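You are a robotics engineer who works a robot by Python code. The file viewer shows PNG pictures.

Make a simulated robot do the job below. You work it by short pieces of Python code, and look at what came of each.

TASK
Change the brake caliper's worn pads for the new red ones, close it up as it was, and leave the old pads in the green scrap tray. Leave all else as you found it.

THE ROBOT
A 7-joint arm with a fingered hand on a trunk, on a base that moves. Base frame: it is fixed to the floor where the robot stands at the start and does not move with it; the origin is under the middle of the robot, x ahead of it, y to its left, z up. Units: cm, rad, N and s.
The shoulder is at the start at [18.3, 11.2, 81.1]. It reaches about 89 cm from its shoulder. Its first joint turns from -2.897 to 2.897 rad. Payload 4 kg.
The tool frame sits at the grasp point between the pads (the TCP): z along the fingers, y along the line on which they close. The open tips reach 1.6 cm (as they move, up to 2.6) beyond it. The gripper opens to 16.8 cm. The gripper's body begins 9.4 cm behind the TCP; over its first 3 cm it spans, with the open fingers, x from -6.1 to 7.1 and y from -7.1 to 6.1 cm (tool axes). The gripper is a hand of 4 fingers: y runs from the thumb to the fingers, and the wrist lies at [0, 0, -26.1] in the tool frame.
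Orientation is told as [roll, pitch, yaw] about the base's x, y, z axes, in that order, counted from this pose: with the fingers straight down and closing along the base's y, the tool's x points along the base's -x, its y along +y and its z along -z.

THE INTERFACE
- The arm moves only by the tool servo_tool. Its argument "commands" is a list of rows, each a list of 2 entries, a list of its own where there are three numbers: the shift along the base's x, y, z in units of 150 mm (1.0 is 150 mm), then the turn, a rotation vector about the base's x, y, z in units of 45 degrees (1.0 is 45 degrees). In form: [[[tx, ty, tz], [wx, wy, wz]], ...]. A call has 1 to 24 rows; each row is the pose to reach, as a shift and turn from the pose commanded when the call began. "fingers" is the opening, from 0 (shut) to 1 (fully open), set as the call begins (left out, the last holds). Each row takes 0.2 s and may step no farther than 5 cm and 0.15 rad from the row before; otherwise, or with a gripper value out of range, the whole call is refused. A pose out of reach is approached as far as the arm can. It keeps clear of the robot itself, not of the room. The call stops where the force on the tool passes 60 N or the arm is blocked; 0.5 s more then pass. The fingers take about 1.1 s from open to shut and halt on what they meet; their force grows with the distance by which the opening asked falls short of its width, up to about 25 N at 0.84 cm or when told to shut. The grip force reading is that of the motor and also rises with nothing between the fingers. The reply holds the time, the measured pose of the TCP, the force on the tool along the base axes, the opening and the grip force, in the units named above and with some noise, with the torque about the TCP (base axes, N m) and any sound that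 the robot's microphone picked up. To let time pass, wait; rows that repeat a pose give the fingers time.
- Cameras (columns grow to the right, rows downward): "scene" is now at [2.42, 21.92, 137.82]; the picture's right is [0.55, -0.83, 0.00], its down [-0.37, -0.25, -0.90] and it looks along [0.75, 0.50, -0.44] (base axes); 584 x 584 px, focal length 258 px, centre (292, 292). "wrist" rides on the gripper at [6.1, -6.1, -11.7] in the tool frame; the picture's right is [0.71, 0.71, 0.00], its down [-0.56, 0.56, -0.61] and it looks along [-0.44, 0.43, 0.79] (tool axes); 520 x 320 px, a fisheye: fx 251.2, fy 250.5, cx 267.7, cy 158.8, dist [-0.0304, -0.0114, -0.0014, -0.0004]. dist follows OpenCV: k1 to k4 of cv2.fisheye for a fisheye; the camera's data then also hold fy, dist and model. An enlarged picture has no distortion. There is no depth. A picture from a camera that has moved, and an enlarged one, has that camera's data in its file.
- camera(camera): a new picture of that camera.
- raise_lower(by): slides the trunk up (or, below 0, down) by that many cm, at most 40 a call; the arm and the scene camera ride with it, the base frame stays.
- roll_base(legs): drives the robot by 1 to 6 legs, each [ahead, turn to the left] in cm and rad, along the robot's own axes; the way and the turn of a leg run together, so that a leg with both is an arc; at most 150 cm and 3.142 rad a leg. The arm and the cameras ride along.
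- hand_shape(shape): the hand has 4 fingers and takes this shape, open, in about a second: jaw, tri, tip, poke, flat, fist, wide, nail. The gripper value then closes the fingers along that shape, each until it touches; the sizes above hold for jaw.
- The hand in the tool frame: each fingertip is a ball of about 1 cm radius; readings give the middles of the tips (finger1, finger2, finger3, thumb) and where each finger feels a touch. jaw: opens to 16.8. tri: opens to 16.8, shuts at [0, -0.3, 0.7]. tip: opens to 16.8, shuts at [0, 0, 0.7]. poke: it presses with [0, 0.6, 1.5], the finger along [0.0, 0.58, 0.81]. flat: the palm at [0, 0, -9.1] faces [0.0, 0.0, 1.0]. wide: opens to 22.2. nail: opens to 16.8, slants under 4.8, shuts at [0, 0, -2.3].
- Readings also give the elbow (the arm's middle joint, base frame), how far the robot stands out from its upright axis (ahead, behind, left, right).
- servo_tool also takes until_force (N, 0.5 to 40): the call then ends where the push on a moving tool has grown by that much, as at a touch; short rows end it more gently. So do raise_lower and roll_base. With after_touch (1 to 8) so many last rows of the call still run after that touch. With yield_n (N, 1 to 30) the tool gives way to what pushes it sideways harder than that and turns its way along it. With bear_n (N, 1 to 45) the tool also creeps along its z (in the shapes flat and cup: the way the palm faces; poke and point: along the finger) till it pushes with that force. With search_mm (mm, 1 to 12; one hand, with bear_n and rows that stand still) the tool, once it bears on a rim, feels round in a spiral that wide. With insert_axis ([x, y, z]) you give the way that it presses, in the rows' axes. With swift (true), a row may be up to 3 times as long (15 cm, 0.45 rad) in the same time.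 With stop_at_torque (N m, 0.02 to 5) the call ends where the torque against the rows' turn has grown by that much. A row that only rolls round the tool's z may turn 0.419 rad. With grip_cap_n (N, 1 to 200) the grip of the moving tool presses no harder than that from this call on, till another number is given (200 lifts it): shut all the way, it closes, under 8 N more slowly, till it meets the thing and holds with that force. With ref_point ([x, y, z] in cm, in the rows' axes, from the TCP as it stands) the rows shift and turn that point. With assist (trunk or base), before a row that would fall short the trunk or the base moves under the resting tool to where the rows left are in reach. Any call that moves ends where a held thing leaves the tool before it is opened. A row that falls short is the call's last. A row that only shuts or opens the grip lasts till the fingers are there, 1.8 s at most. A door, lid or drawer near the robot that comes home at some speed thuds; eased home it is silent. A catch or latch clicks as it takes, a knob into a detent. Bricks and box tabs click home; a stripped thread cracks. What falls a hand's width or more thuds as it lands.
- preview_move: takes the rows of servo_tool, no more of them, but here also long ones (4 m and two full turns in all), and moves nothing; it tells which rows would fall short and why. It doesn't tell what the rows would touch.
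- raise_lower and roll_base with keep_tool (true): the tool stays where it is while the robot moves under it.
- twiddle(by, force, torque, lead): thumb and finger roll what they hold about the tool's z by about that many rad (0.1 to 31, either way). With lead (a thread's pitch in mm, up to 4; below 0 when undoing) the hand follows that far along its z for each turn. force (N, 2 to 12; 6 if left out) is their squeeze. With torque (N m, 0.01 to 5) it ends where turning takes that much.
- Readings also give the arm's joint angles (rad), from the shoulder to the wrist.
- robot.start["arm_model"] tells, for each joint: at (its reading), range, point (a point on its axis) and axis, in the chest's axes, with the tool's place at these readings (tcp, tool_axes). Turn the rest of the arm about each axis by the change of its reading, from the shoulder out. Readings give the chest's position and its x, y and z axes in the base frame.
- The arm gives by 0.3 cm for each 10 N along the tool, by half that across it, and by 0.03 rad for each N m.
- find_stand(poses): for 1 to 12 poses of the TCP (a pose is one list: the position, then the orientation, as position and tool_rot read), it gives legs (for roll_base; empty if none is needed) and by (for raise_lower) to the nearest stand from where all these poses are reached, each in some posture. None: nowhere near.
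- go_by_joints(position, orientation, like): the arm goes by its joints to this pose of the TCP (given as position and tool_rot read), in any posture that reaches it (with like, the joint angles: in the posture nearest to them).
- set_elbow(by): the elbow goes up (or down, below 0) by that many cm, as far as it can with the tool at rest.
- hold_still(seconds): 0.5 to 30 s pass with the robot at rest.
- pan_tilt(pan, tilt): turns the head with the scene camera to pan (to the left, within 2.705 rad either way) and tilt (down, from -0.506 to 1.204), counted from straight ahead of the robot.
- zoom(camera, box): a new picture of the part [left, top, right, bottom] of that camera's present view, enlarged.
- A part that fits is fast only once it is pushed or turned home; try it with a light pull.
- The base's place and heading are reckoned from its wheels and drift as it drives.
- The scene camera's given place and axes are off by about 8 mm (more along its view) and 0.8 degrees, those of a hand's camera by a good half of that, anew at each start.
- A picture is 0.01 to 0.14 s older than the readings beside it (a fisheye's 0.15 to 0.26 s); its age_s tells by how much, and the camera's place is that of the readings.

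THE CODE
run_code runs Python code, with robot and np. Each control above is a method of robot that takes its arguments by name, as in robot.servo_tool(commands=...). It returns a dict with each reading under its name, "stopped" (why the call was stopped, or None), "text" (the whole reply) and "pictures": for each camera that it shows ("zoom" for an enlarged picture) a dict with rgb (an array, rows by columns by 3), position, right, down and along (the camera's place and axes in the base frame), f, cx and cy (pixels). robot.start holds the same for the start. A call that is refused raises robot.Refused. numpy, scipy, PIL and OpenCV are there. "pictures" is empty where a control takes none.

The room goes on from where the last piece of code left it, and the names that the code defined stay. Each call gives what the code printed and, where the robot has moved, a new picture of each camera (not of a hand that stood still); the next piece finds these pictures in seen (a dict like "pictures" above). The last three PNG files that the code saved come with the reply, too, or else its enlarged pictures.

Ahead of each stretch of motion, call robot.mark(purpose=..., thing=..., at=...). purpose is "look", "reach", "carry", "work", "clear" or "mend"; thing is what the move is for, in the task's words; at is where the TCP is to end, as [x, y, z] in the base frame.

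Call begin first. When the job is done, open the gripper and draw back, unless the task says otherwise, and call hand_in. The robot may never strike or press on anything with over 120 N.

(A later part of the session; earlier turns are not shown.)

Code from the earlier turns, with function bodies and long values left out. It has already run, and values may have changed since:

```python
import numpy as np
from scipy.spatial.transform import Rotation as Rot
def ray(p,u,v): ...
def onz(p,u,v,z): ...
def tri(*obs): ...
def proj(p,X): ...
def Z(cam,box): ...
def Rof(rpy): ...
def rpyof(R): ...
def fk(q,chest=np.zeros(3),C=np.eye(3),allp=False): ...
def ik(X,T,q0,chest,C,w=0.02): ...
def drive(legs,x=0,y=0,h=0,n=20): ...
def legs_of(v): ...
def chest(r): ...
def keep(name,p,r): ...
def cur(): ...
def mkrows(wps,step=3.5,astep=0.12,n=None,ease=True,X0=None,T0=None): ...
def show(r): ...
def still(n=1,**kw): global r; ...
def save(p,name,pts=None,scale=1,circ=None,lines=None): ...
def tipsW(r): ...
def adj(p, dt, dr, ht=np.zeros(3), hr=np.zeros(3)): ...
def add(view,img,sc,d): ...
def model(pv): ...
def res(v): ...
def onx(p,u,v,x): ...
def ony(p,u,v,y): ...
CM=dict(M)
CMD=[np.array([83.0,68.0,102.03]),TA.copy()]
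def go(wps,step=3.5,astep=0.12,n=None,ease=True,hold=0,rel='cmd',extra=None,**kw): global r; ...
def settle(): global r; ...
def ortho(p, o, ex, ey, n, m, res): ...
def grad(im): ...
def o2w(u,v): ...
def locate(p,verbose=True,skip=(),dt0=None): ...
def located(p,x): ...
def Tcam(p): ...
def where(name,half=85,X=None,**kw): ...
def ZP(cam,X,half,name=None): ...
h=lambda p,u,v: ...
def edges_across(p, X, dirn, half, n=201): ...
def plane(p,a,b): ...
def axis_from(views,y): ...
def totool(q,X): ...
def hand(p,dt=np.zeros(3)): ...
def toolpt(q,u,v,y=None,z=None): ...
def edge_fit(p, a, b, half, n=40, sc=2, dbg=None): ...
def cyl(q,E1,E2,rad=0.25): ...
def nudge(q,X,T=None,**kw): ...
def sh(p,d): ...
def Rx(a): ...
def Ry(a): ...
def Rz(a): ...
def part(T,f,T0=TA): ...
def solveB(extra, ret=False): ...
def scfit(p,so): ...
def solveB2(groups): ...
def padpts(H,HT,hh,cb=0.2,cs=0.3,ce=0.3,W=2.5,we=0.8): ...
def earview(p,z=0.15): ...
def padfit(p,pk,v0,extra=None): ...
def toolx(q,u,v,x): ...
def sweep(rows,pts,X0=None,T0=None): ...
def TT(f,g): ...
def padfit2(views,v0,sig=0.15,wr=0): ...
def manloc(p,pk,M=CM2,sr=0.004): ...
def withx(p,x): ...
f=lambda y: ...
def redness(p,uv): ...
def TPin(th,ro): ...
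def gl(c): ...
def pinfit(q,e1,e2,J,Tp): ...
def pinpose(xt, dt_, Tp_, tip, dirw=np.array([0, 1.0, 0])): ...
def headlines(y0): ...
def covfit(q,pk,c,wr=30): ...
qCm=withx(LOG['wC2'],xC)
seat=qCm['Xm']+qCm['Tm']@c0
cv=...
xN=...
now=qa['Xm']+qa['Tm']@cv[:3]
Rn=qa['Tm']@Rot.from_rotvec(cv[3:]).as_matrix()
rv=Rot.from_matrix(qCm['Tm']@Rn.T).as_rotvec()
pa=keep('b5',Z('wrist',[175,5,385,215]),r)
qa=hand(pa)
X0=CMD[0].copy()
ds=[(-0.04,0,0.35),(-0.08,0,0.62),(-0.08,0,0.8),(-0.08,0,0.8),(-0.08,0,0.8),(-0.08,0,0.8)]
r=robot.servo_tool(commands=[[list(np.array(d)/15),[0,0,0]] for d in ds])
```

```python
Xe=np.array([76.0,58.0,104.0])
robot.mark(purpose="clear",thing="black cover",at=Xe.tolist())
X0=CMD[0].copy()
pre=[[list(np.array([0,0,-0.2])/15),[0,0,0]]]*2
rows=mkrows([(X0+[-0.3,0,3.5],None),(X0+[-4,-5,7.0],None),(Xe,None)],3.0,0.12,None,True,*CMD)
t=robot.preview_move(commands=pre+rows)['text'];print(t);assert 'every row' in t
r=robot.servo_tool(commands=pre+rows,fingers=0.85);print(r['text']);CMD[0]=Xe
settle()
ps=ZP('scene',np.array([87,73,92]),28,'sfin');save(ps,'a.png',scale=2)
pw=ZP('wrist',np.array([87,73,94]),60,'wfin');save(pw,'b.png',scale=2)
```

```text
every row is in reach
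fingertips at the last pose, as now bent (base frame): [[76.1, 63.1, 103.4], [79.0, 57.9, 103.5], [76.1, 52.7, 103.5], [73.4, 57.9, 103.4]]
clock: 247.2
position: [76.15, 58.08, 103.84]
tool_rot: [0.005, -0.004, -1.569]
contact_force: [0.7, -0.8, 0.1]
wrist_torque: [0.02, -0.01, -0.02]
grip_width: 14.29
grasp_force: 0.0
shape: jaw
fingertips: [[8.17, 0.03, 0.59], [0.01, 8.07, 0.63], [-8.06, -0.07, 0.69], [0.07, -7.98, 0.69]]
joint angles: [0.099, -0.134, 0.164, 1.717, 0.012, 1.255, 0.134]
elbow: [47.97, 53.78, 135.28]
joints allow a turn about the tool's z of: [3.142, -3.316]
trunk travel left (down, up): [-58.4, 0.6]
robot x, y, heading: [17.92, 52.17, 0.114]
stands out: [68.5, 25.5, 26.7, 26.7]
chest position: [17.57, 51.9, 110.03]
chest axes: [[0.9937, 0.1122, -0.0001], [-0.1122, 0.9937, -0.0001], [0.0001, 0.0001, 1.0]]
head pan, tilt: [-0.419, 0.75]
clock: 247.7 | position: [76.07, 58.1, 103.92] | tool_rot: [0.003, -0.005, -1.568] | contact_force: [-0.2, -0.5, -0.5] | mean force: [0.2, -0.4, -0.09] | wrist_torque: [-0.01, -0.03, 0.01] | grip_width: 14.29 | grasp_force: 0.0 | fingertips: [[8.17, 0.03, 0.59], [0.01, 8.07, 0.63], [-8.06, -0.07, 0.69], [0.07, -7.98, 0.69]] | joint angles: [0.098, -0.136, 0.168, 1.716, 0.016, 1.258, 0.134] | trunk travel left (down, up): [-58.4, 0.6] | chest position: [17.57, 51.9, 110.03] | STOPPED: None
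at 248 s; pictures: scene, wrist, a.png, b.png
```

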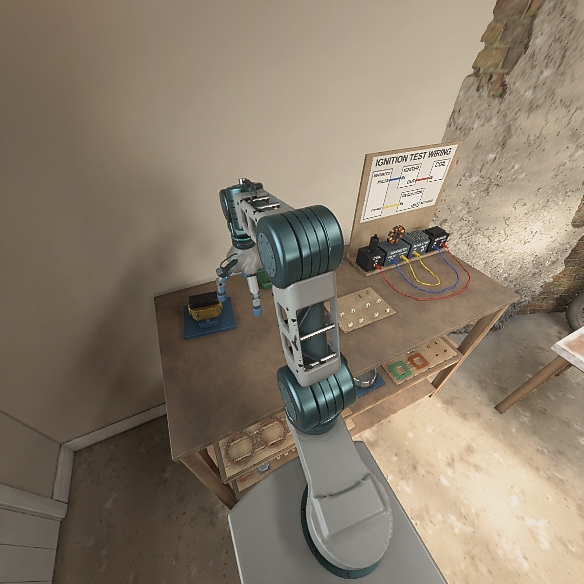

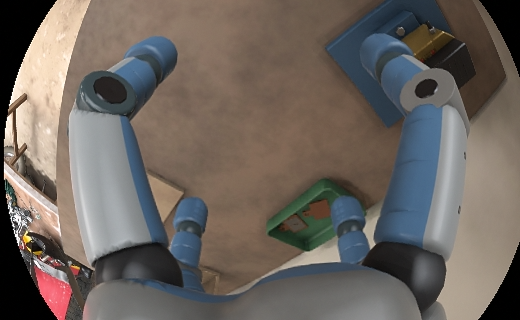

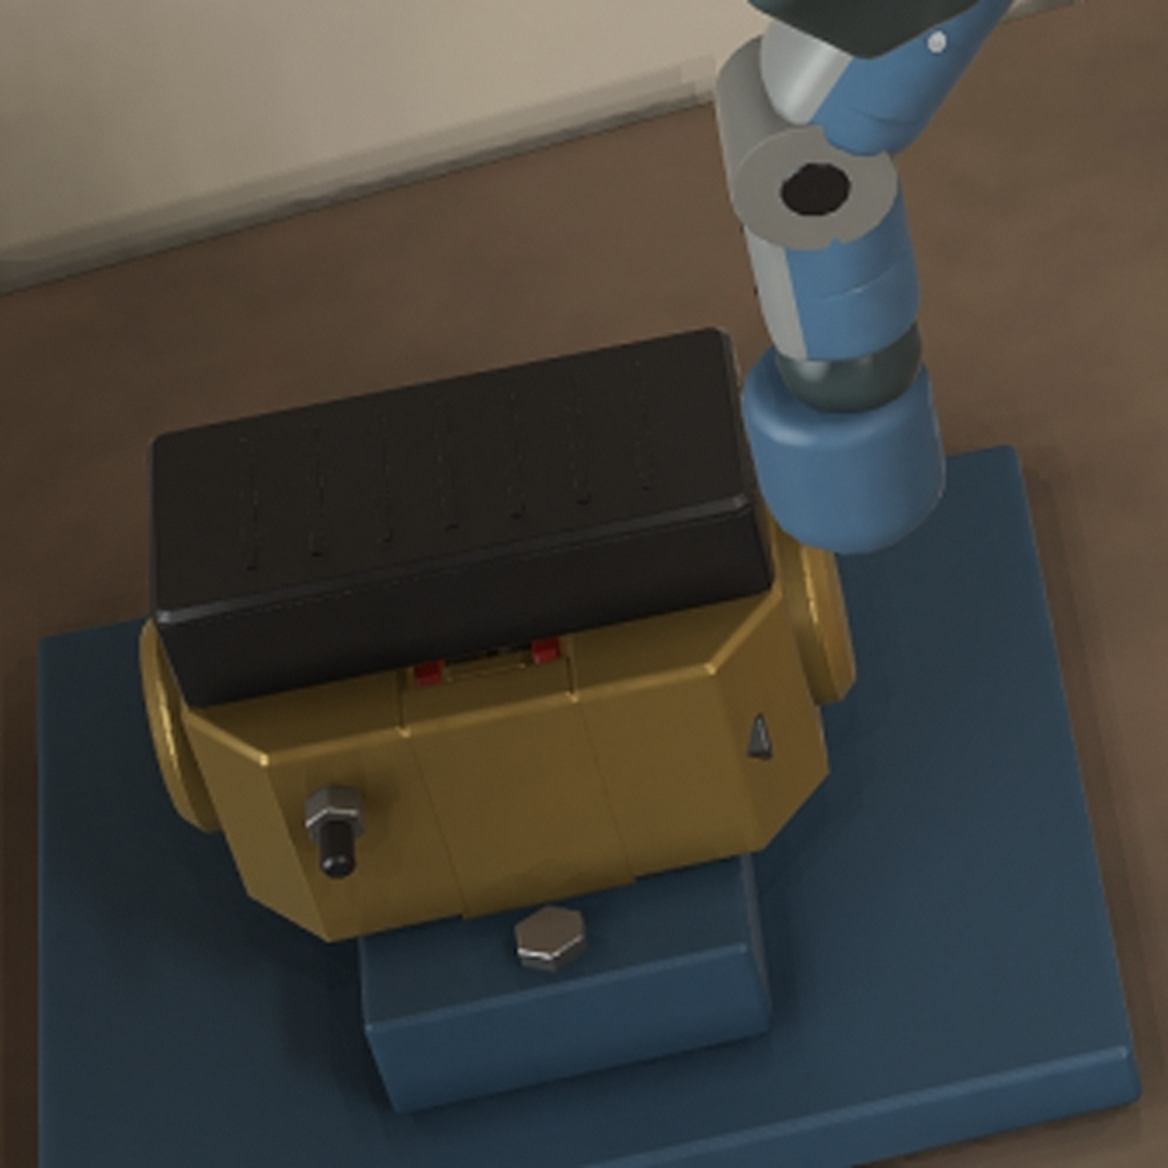

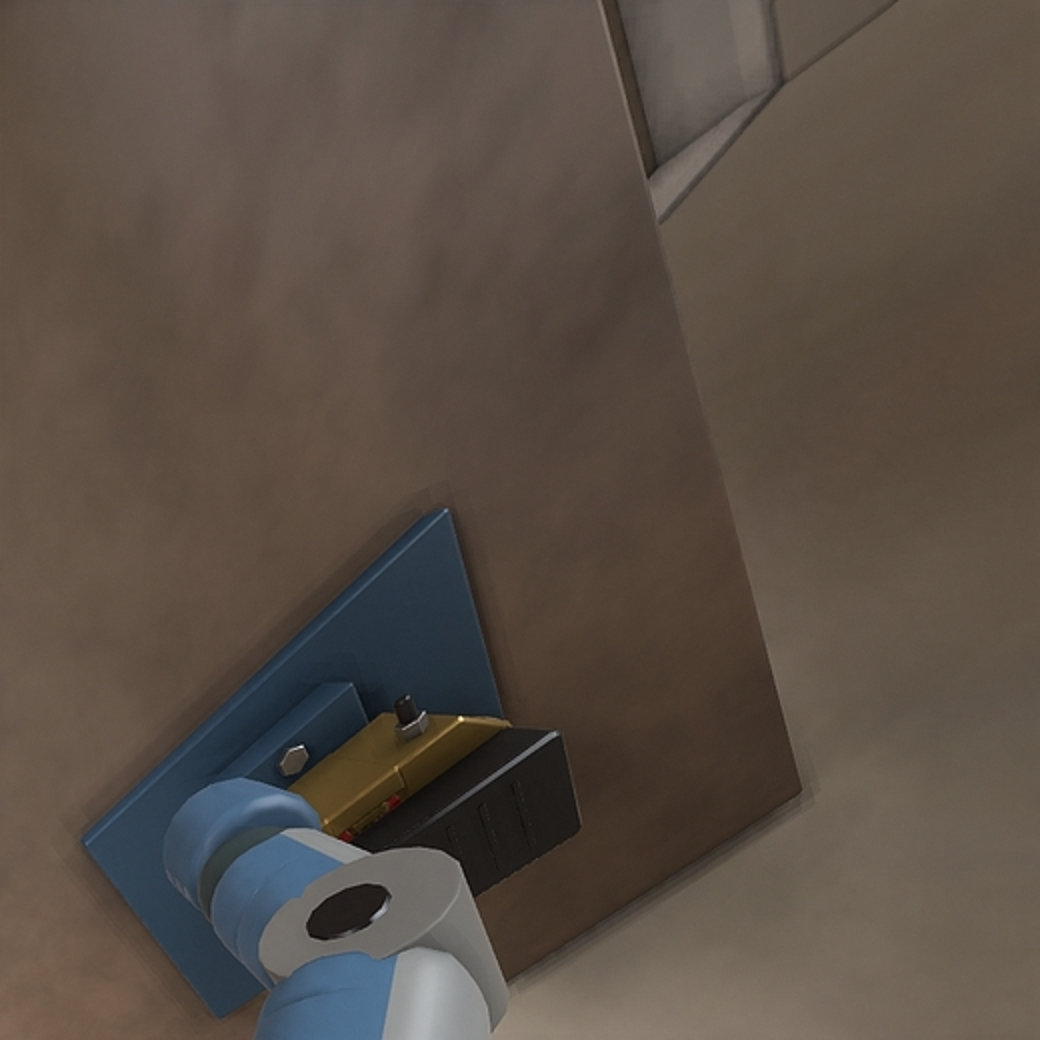

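```python
save(Z('wrist',[255,165,355,265]),'a.png',scale=2)
save(Z('scene',[330,220,490,380]),'b.png',scale=2)
```

```text
at 248 s; pictures: a.png, b.png
```

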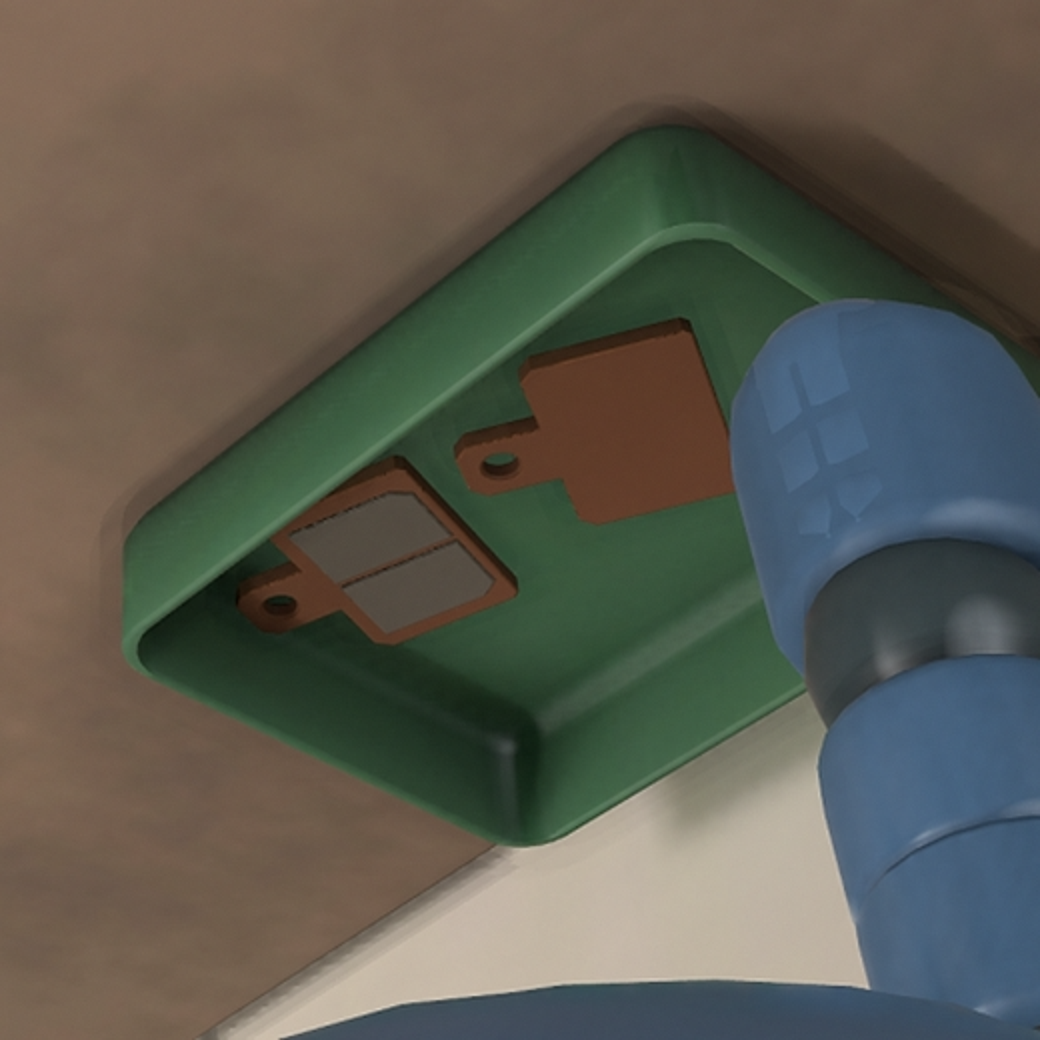

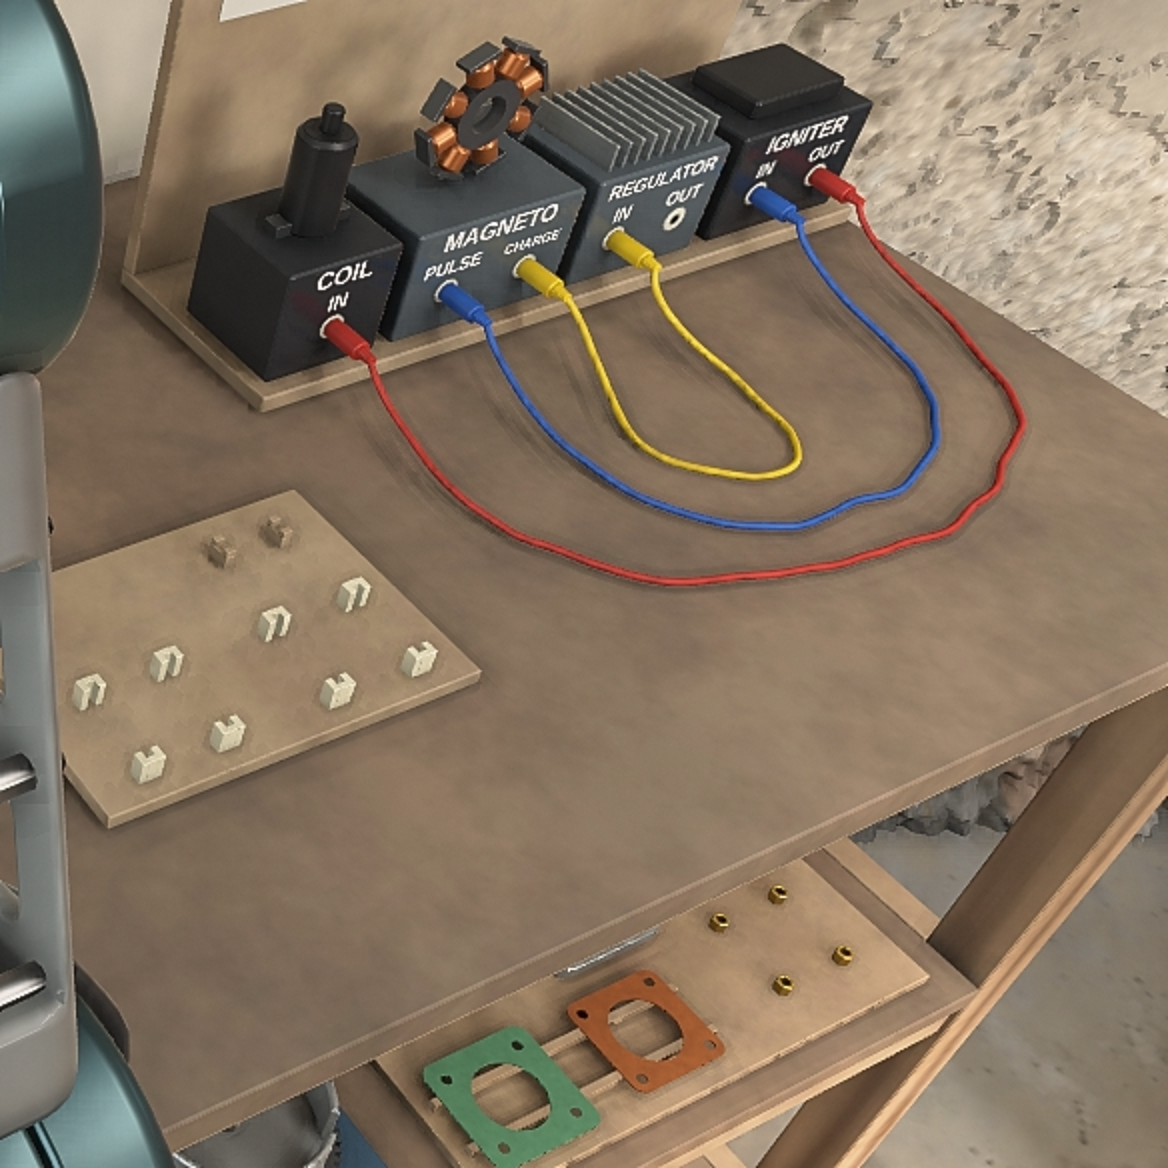

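Request:
hand_in()

```text
Handed in.
```

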